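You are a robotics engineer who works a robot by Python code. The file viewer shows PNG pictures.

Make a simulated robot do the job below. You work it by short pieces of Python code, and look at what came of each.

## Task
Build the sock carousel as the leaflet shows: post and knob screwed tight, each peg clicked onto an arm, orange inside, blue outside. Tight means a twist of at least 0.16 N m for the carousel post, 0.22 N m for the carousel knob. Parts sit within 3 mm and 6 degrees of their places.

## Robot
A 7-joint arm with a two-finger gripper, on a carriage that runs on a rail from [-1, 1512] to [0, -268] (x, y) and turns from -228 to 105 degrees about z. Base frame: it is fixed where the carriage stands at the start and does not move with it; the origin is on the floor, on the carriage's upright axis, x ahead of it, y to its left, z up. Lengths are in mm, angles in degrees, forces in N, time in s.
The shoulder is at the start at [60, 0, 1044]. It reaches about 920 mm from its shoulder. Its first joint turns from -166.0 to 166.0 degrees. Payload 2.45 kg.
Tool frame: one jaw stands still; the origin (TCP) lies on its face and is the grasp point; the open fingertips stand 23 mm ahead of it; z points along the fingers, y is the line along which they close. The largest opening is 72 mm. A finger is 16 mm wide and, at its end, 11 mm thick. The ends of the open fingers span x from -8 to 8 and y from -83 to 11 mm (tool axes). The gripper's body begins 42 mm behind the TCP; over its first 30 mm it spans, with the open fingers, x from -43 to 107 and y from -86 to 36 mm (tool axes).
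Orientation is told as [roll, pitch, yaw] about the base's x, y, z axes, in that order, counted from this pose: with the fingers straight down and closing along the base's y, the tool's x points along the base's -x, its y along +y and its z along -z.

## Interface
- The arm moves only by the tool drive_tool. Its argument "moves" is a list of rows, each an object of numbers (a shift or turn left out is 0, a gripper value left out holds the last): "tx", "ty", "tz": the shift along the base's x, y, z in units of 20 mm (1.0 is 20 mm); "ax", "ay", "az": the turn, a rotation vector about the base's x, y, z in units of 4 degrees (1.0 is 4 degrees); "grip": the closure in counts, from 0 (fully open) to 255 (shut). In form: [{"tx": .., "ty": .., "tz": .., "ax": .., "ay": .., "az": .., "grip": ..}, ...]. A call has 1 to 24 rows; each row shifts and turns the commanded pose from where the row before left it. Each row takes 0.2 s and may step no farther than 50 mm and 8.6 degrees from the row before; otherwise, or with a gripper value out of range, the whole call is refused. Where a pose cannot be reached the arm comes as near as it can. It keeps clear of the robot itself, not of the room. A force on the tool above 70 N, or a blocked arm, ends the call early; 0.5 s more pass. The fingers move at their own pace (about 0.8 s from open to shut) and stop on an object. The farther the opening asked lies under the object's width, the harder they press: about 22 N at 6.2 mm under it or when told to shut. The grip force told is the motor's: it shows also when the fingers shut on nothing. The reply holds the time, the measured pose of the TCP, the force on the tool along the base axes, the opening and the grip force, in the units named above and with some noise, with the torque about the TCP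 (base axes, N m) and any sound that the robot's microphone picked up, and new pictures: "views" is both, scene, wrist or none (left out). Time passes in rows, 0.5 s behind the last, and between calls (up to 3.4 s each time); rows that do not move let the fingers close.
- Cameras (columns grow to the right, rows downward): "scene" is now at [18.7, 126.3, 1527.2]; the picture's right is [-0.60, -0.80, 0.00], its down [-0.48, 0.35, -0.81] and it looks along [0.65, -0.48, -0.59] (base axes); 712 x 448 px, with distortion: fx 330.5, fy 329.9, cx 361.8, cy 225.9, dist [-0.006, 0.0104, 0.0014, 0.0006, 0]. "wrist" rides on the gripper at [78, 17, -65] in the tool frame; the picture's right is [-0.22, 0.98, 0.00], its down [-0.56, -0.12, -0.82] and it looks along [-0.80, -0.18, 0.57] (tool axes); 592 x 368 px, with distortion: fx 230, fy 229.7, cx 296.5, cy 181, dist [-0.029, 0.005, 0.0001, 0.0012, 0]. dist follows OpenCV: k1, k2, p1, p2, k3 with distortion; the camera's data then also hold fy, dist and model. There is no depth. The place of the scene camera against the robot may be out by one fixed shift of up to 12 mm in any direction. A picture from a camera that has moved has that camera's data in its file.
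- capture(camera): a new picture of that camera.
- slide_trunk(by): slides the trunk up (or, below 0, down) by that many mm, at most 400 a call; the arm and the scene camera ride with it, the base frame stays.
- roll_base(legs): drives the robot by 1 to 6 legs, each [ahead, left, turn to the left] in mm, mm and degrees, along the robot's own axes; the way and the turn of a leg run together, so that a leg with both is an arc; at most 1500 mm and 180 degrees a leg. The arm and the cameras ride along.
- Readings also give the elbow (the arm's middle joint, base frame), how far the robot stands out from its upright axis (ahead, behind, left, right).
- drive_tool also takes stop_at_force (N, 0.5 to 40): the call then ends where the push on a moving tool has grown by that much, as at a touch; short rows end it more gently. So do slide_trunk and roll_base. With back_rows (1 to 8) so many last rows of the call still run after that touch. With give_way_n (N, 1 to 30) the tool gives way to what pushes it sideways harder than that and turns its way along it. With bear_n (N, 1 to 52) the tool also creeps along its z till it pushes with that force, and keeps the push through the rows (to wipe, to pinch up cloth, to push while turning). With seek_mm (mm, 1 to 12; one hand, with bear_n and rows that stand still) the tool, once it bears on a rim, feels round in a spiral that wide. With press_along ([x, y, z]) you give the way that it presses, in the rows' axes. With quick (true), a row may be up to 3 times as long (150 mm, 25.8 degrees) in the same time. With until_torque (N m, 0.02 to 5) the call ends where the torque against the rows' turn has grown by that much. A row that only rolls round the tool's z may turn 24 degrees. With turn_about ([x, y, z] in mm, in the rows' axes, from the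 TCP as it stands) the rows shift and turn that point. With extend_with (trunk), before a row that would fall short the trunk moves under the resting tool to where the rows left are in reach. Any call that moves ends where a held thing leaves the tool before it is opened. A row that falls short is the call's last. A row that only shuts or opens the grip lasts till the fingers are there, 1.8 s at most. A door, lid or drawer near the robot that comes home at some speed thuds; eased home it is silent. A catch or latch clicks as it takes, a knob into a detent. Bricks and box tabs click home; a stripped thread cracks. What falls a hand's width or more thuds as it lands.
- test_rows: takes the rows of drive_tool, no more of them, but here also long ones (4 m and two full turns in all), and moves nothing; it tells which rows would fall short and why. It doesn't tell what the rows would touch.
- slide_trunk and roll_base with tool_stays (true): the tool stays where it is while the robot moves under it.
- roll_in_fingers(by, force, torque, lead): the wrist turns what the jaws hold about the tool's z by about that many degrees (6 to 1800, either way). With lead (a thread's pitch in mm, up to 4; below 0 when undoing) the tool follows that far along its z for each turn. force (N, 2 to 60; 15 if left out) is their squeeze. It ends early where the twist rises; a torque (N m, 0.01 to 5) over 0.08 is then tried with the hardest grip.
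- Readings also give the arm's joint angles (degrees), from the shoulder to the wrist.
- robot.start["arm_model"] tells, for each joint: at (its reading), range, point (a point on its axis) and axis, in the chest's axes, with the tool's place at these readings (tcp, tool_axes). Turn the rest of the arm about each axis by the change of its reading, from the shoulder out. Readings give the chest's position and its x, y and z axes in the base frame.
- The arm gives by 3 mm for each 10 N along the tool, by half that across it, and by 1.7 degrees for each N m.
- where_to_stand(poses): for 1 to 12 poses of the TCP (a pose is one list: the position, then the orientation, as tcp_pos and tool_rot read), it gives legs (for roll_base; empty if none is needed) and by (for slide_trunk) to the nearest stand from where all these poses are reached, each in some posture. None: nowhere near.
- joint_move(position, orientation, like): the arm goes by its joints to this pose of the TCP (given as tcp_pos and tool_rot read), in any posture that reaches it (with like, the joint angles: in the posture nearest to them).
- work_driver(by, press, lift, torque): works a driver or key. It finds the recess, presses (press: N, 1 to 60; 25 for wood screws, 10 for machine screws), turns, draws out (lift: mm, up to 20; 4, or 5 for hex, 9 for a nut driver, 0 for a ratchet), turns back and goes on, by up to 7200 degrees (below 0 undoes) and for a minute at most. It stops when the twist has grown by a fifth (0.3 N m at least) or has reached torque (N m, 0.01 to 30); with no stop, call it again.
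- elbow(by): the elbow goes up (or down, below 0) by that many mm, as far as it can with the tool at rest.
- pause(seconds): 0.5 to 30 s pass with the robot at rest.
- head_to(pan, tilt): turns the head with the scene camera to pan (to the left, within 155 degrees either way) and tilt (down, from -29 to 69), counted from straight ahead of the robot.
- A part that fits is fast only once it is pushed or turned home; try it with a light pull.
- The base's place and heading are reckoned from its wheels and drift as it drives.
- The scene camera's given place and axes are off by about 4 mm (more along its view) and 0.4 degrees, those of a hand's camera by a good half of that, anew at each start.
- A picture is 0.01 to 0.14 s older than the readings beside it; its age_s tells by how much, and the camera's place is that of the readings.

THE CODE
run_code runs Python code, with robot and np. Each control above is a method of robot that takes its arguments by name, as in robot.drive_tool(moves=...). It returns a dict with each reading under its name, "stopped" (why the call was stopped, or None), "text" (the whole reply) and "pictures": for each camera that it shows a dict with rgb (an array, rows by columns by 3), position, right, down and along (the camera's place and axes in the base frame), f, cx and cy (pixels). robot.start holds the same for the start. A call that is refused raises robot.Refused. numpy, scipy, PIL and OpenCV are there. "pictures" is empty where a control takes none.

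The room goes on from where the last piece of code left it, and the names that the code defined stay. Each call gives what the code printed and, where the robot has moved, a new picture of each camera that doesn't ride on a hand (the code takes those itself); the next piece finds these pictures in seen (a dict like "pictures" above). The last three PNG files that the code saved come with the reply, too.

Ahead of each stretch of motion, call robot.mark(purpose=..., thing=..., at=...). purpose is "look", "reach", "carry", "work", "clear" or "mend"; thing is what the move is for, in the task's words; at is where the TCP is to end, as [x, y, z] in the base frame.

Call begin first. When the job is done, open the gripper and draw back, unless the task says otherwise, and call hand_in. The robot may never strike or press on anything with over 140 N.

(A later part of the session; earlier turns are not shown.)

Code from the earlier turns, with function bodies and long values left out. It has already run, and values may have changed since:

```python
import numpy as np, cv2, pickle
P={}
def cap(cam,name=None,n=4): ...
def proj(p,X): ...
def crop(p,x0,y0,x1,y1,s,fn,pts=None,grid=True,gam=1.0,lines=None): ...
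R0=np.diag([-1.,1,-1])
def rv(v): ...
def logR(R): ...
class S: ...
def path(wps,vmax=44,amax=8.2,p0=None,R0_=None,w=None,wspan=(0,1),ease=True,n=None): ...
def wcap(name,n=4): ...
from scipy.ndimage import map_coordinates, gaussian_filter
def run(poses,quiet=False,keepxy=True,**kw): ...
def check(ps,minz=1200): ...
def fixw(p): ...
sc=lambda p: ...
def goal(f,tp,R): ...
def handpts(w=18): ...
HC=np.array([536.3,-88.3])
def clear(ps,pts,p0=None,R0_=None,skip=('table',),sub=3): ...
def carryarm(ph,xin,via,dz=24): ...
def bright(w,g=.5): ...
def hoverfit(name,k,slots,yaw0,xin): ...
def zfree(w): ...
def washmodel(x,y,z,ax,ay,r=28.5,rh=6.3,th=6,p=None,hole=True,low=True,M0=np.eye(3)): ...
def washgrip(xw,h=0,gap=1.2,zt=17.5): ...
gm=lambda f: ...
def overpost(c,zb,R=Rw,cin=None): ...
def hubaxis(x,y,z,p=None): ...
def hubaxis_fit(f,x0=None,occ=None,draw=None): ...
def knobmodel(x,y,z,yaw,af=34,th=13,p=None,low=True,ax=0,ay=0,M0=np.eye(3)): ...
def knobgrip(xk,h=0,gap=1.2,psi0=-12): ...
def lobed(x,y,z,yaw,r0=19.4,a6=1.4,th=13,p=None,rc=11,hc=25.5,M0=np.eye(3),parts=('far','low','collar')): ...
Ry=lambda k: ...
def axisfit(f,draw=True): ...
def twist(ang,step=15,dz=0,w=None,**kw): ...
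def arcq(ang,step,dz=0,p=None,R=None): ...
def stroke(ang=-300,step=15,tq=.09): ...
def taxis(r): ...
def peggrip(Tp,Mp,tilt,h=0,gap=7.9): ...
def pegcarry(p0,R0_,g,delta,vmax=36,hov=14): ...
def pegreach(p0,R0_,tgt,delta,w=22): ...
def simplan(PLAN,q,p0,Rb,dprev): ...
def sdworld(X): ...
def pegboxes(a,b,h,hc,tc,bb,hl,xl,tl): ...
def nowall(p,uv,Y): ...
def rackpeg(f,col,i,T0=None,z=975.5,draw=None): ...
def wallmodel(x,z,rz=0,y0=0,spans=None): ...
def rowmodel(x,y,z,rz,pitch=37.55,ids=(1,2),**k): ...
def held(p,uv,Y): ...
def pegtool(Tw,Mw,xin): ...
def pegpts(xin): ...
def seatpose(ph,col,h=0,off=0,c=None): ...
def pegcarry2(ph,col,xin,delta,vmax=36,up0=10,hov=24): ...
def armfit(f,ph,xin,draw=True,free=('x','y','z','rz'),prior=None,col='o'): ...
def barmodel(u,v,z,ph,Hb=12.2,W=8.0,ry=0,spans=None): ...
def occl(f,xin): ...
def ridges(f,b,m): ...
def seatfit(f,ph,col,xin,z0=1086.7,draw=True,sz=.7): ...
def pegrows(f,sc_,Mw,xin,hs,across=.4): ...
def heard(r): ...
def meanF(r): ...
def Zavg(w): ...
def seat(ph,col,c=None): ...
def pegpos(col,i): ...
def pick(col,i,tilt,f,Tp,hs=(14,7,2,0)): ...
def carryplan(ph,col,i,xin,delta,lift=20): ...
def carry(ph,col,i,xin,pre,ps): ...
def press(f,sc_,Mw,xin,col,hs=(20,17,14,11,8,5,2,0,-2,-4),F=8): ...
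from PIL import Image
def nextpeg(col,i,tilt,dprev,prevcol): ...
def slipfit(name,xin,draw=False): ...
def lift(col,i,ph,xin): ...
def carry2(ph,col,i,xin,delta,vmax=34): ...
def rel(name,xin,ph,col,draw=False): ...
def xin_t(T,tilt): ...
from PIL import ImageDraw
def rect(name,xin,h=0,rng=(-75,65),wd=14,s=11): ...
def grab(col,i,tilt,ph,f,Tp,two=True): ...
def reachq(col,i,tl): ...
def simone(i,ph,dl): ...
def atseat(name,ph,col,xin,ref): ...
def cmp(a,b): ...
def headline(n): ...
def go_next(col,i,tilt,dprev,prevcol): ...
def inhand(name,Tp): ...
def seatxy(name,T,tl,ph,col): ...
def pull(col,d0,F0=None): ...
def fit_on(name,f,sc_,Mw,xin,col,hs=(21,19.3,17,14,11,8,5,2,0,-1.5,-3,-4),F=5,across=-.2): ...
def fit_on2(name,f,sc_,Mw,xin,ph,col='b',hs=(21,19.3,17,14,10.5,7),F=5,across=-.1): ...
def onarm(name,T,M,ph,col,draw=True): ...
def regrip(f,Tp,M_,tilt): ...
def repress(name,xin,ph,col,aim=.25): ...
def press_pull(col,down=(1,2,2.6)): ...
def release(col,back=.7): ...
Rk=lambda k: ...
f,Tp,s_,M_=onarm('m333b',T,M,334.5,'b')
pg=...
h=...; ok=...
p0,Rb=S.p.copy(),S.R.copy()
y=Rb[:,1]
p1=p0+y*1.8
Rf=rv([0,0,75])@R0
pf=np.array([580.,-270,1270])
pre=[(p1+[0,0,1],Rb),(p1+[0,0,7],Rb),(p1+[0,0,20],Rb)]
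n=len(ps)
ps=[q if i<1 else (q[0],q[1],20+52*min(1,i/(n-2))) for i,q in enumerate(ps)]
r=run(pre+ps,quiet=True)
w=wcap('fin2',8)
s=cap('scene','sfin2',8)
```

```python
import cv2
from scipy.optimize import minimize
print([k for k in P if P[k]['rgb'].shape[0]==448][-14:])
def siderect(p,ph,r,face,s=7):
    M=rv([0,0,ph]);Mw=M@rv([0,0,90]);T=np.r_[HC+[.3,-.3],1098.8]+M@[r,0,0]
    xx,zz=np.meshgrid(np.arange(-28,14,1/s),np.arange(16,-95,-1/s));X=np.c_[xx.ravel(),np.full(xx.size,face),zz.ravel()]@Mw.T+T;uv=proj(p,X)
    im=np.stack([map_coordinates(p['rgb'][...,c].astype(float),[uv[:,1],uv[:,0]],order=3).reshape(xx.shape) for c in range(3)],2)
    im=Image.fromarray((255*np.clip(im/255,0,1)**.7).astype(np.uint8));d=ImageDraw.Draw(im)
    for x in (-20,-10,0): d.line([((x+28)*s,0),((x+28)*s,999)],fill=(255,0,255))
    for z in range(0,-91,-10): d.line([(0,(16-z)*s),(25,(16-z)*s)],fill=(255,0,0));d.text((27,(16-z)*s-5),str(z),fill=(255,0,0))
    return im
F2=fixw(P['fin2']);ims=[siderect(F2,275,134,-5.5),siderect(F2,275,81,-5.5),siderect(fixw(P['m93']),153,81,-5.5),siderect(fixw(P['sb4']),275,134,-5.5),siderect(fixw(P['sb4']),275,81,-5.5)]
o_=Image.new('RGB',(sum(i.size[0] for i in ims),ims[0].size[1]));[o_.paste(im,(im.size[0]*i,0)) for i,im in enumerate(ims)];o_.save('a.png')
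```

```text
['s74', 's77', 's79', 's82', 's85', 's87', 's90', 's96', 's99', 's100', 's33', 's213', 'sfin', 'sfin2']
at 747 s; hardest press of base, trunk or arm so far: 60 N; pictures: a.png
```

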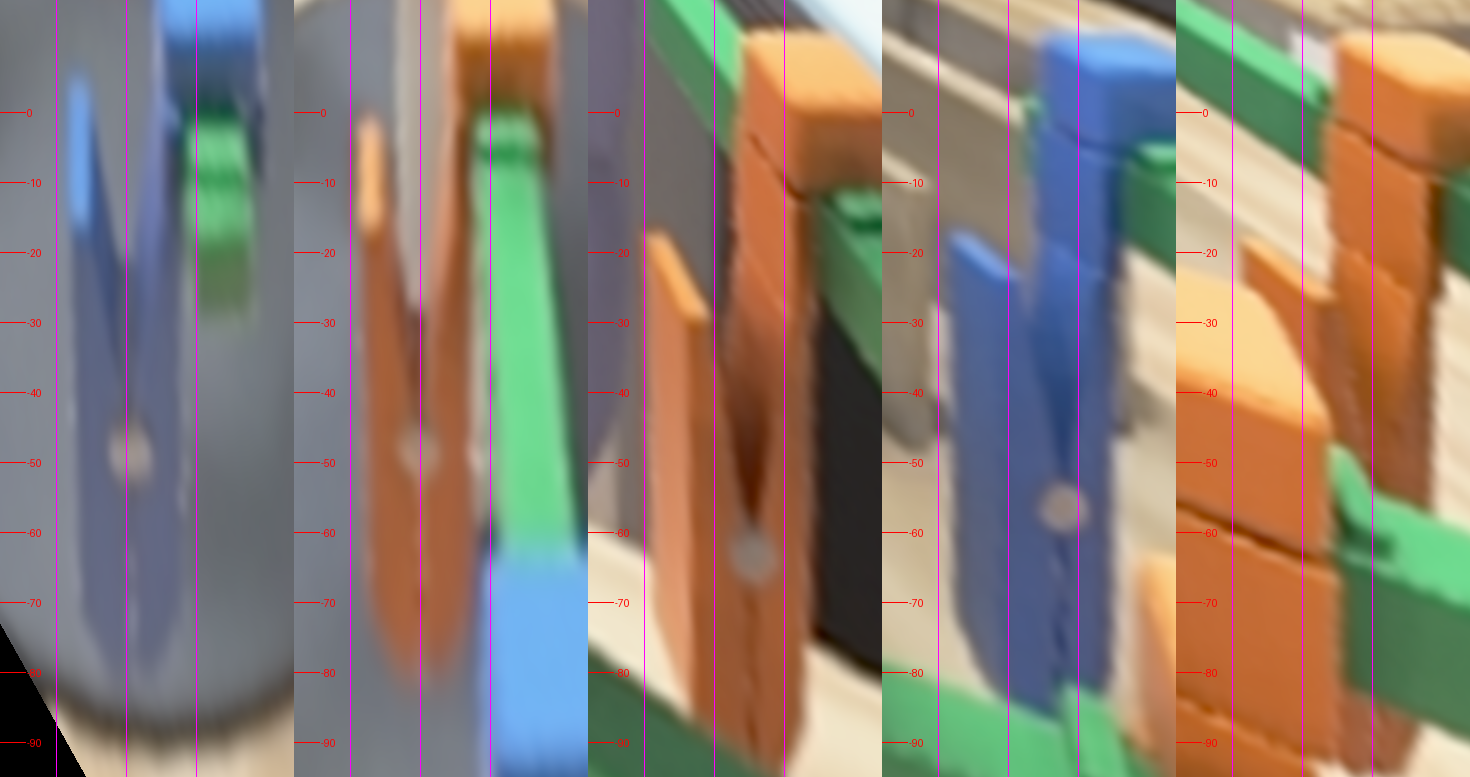

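```python
parts=[[(-7.4,0),(7.4,0),(7.4,10.6),(-7.4,10.6)],[(-7.4,0),(-4.2,0),(-4.2,-17),(-7.4,-17)],[(-7.2,-17),(-4.2,-17),(-3.8,-48),(-4,-72),(-7.5,-81),(-10.5,-81),(-10.5,-48)],[(-18,-17.5),(-15,-17.5),(-10.5,-48),(-10.5,-81),(-13.5,-81),(-17,-72)]]
hw=[6.1,6.1,5.4,5.4]
def score_maps(p,col):
    im=p['rgb'].astype(float);s=im.sum(2)+30;R_,G_,B_=[im[...,i]/s for i in range(3)]
    if col=='o': return np.clip(((R_-G_)-.075)/.06,0,1)
    return np.clip(((B_-R_)-.07)/.06,0,1)
def leanfit(p,col,ph,ss=5):
    m=score_maps(p,col);r0=81 if col=='o' else 134
    def pts(x):
        M=rv([0,0,ph]);Mw=M@rv([0,0,90])@rv([0,x[2],0]);T=np.r_[HC+[.3,-.3],1098.8]+M@[r0+x[1],x[0],0]
        return [proj(p,np.array([(a,sg*h,b) for a,b in pl for sg in (-1,1)])@Mw.T+T) for pl,h in zip(parts,hw)]
    u=np.vstack(pts([0,0,0]));lo=np.floor(u.min(0)-6).astype(int).clip(0);hi=np.ceil(u.max(0)+6).astype(int);c=m[lo[1]:hi[1],lo[0]:hi[0]]
    im=p['rgb'].astype(float)[lo[1]:hi[1],lo[0]:hi[0]];s=im.sum(2)+30;green=np.clip(((im[...,1]-(im[...,0]+im[...,2])/2)/s-.05)/.05,0,1);wt=(1-green)*(1-score_maps(p,'b' if col=='o' else 'o')[lo[1]:hi[1],lo[0]:hi[0]])
    def cost(x):
        a=np.zeros((c.shape[0]*ss,c.shape[1]*ss),np.uint8)
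        for q in pts(x): cv2.fillConvexPoly(a,cv2.convexHull(np.round(((q-lo+.5)*ss-.5)*16).astype(np.int32)),255,cv2.LINE_AA,4)
        a=cv2.GaussianBlur(cv2.resize(a.astype(np.float32)/255,c.shape[::-1],interpolation=cv2.INTER_AREA),(0,0),.6);return (wt*(a-c)**2).sum()
    best=min((minimize(cost,x0,method='Nelder-Mead',options=dict(initial_simplex=np.array(x0)+np.vstack([np.zeros(3),np.eye(3)*2]),xatol=.05,fatol=.01)) for x0 in ([0,0,0],[-3,0,-2],[2,1,1])),key=lambda o:o.fun)
    return best.x
AR={33:34.3,93:95,153:153,213:215,273:275,333:334.7}
for nm,p in (('wrist before',fixw(P['fin'])),('wrist final',F2),('scene before',sc(P['sfin']) if 0 else P['sfin']),('scene final',P['sfin2'])):
    for col in 'ob': print(nm,col,{k:leanfit(p,col,a).round(1).tolist() for k,a in AR.items()})
```

```text
wrist before o {33: [-3.1, -2.8, 0.4], 93: [0.8, 10.9, 4.8], 153: [8.2, -3.3, 5.0], 213: [8.4, 2.3, 5.5], 273: [-1.3, 5.8, 1.2], 333: [-7.6, 0.8, -3.0]}
wrist before b {33: [-0.8, -0.8, 0.3], 93: [2.3, -8.3, 2.8], 153: [2.6, 0.6, 3.1], 213: [0.6, 0.6, 12.6], 273: [0.5, 0.9, 2.3], 333: [-48.0, -2.8, -48.1]}
wrist final o {33: [-3.3, -0.2, 1.7], 93: [-1.5, -2.8, -1.8], 153: [4.6, -4.4, 3.7], 213: [7.1, -0.8, 5.2], 273: [1.0, 2.5, 0.9], 333: [-9.8, 2.5, -6.8]}
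wrist final b {33: [8.1, 3.4, -42.7], 93: [-2.2, -1.1, 2.0], 153: [-0.8, 0.0, 3.9], 213: [0.1, -1.6, 5.1], 273: [2.2, -0.8, 1.8], 333: [1.4, 2.2, -12.1]}
scene before o {33: [4.5, 8.7, 1.5], 93: [-2.7, 9.4, -1.7], 153: [-7.8, 3.1, 2.0], 213: [-6.4, -5.0, 1.1], 273: [2.6, -5.9, 0.1], 333: [6.8, -0.6, 1.1]}
scene before b {33: [3.7, 10.6, 3.1], 93: [-6.3, 12.8, 3.6], 153: [-9.2, 1.1, 4.6], 213: [-5.0, -7.0, 0.2], 273: [5.4, -3.6, -4.6], 333: [6.9, 1.9, -5.0]}
scene final o {33: [4.5, 8.1, 1.4], 93: [-2.6, 8.9, 2.3], 153: [-7.4, 3.1, 2.3], 213: [-6.4, -4.8, 1.0], 273: [2.4, -5.7, 0.3], 333: [6.0, -0.6, 1.1]}
scene final b {33: [3.8, 10.3, 3.0], 93: [-6.3, 10.5, 4.4], 153: [-8.9, 1.1, 4.5], 213: [-5.1, -6.7, -0.1], 273: [5.1, -3.3, -4.4], 333: [6.1, 2.3, 0.4]}
at 747 s; hardest press of base, trunk or arm so far: 60 N; pictures: none, as the robot has not moved
```

```python
def sr(name,ph,r,face,lab,s=5):
    p=P[name];p=fixw(p) if p['rgb'].shape[0]!=448 else sc(p) if callable(sc) and False else p
    im=siderect(p,ph,r,face,s);ImageDraw.Draw(im).text((2,2),lab,fill=(0,0,0));return im
row1=[sr('so3',34.3,81,5.45,'o33 LOOSE'),sr('sb3',95.4,81,5.45,'o93 LOOSE'),sr('m333b',34.3,81,5.45,'o33'),sr('m93',153,81,5.45,'o153'),sr('sb2',215,81,5.45,'o213'),sr('sb1',334.7,81,5.45,'o333'),sr('sb4',275,81,5.45,'o273')]
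row2=[sr('sb3',95.4,134,5.45,'b93'),sr('m333b',34.3,134,5.45,'b33'),sr('sb4',275,134,5.45,'b273'),sr('m93',153,134,5.45,'b153'),sr('fin2',153,134,5.45,'b153'),sr('fin2',215,134,-5.45,'b213'),sr('fin2',215,81,-5.45,'o213')]
W,H=row1[0].size;o_=Image.new('RGB',(W*7,H*2));[o_.paste(im,(W*i,0)) for i,im in enumerate(row1)];[o_.paste(im,(W*i,H)) for i,im in enumerate(row2)];o_.save('a.png')
ims=[Image.fromarray(P[k]['rgb'][212:262,240:290].astype(np.uint8)).resize((500,500),Image.BICUBIC) for k in ('s100','s33','sfin2')]
o=Image.new('RGB',(1500,500));[o.paste(im,(500*i,0)) for i,im in enumerate(ims)];o.save('b.png')
```

```text
at 747 s; hardest press of base, trunk or arm so far: 60 N; pictures: a.png, b.png
```

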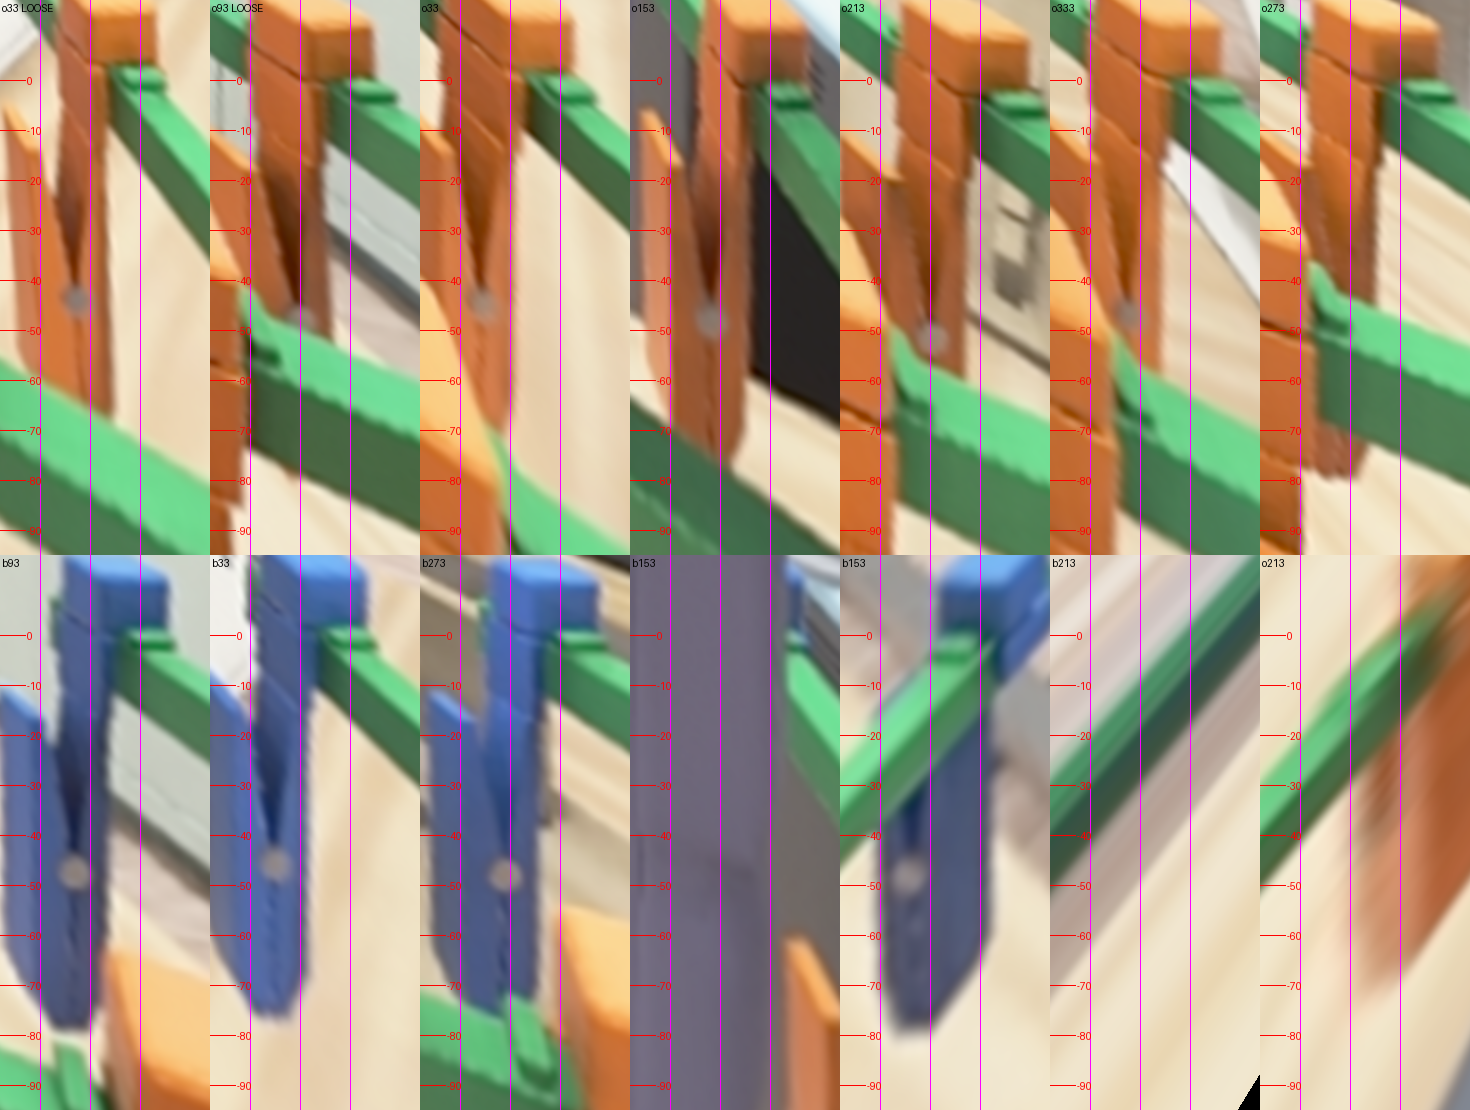

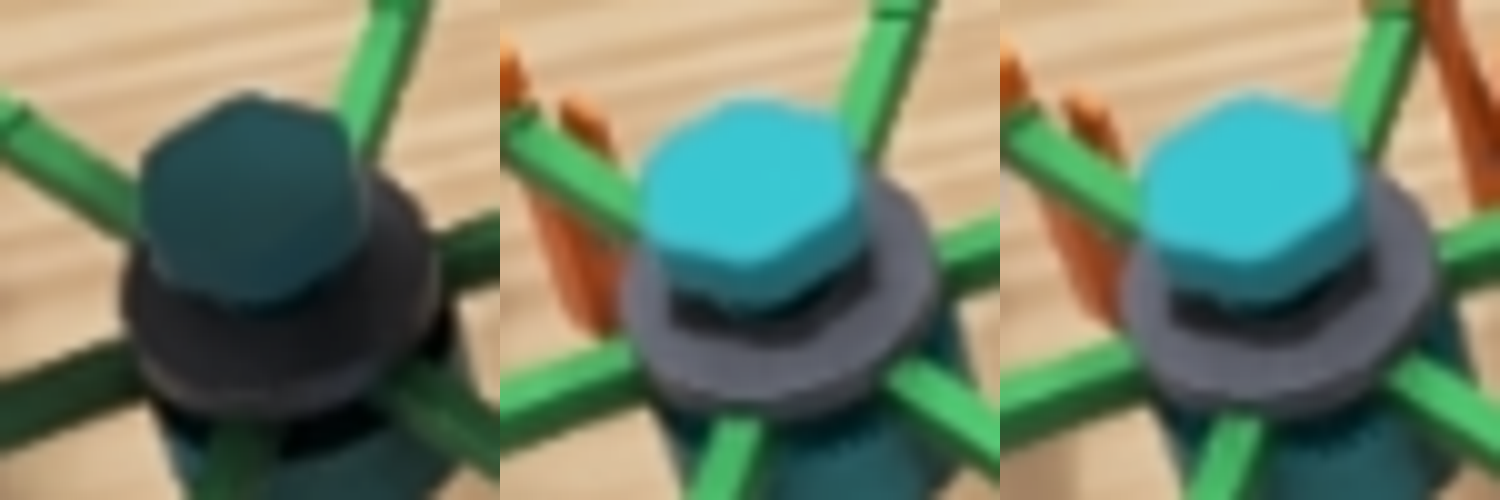

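Request:
hand_in()

```text
Handed in.
```

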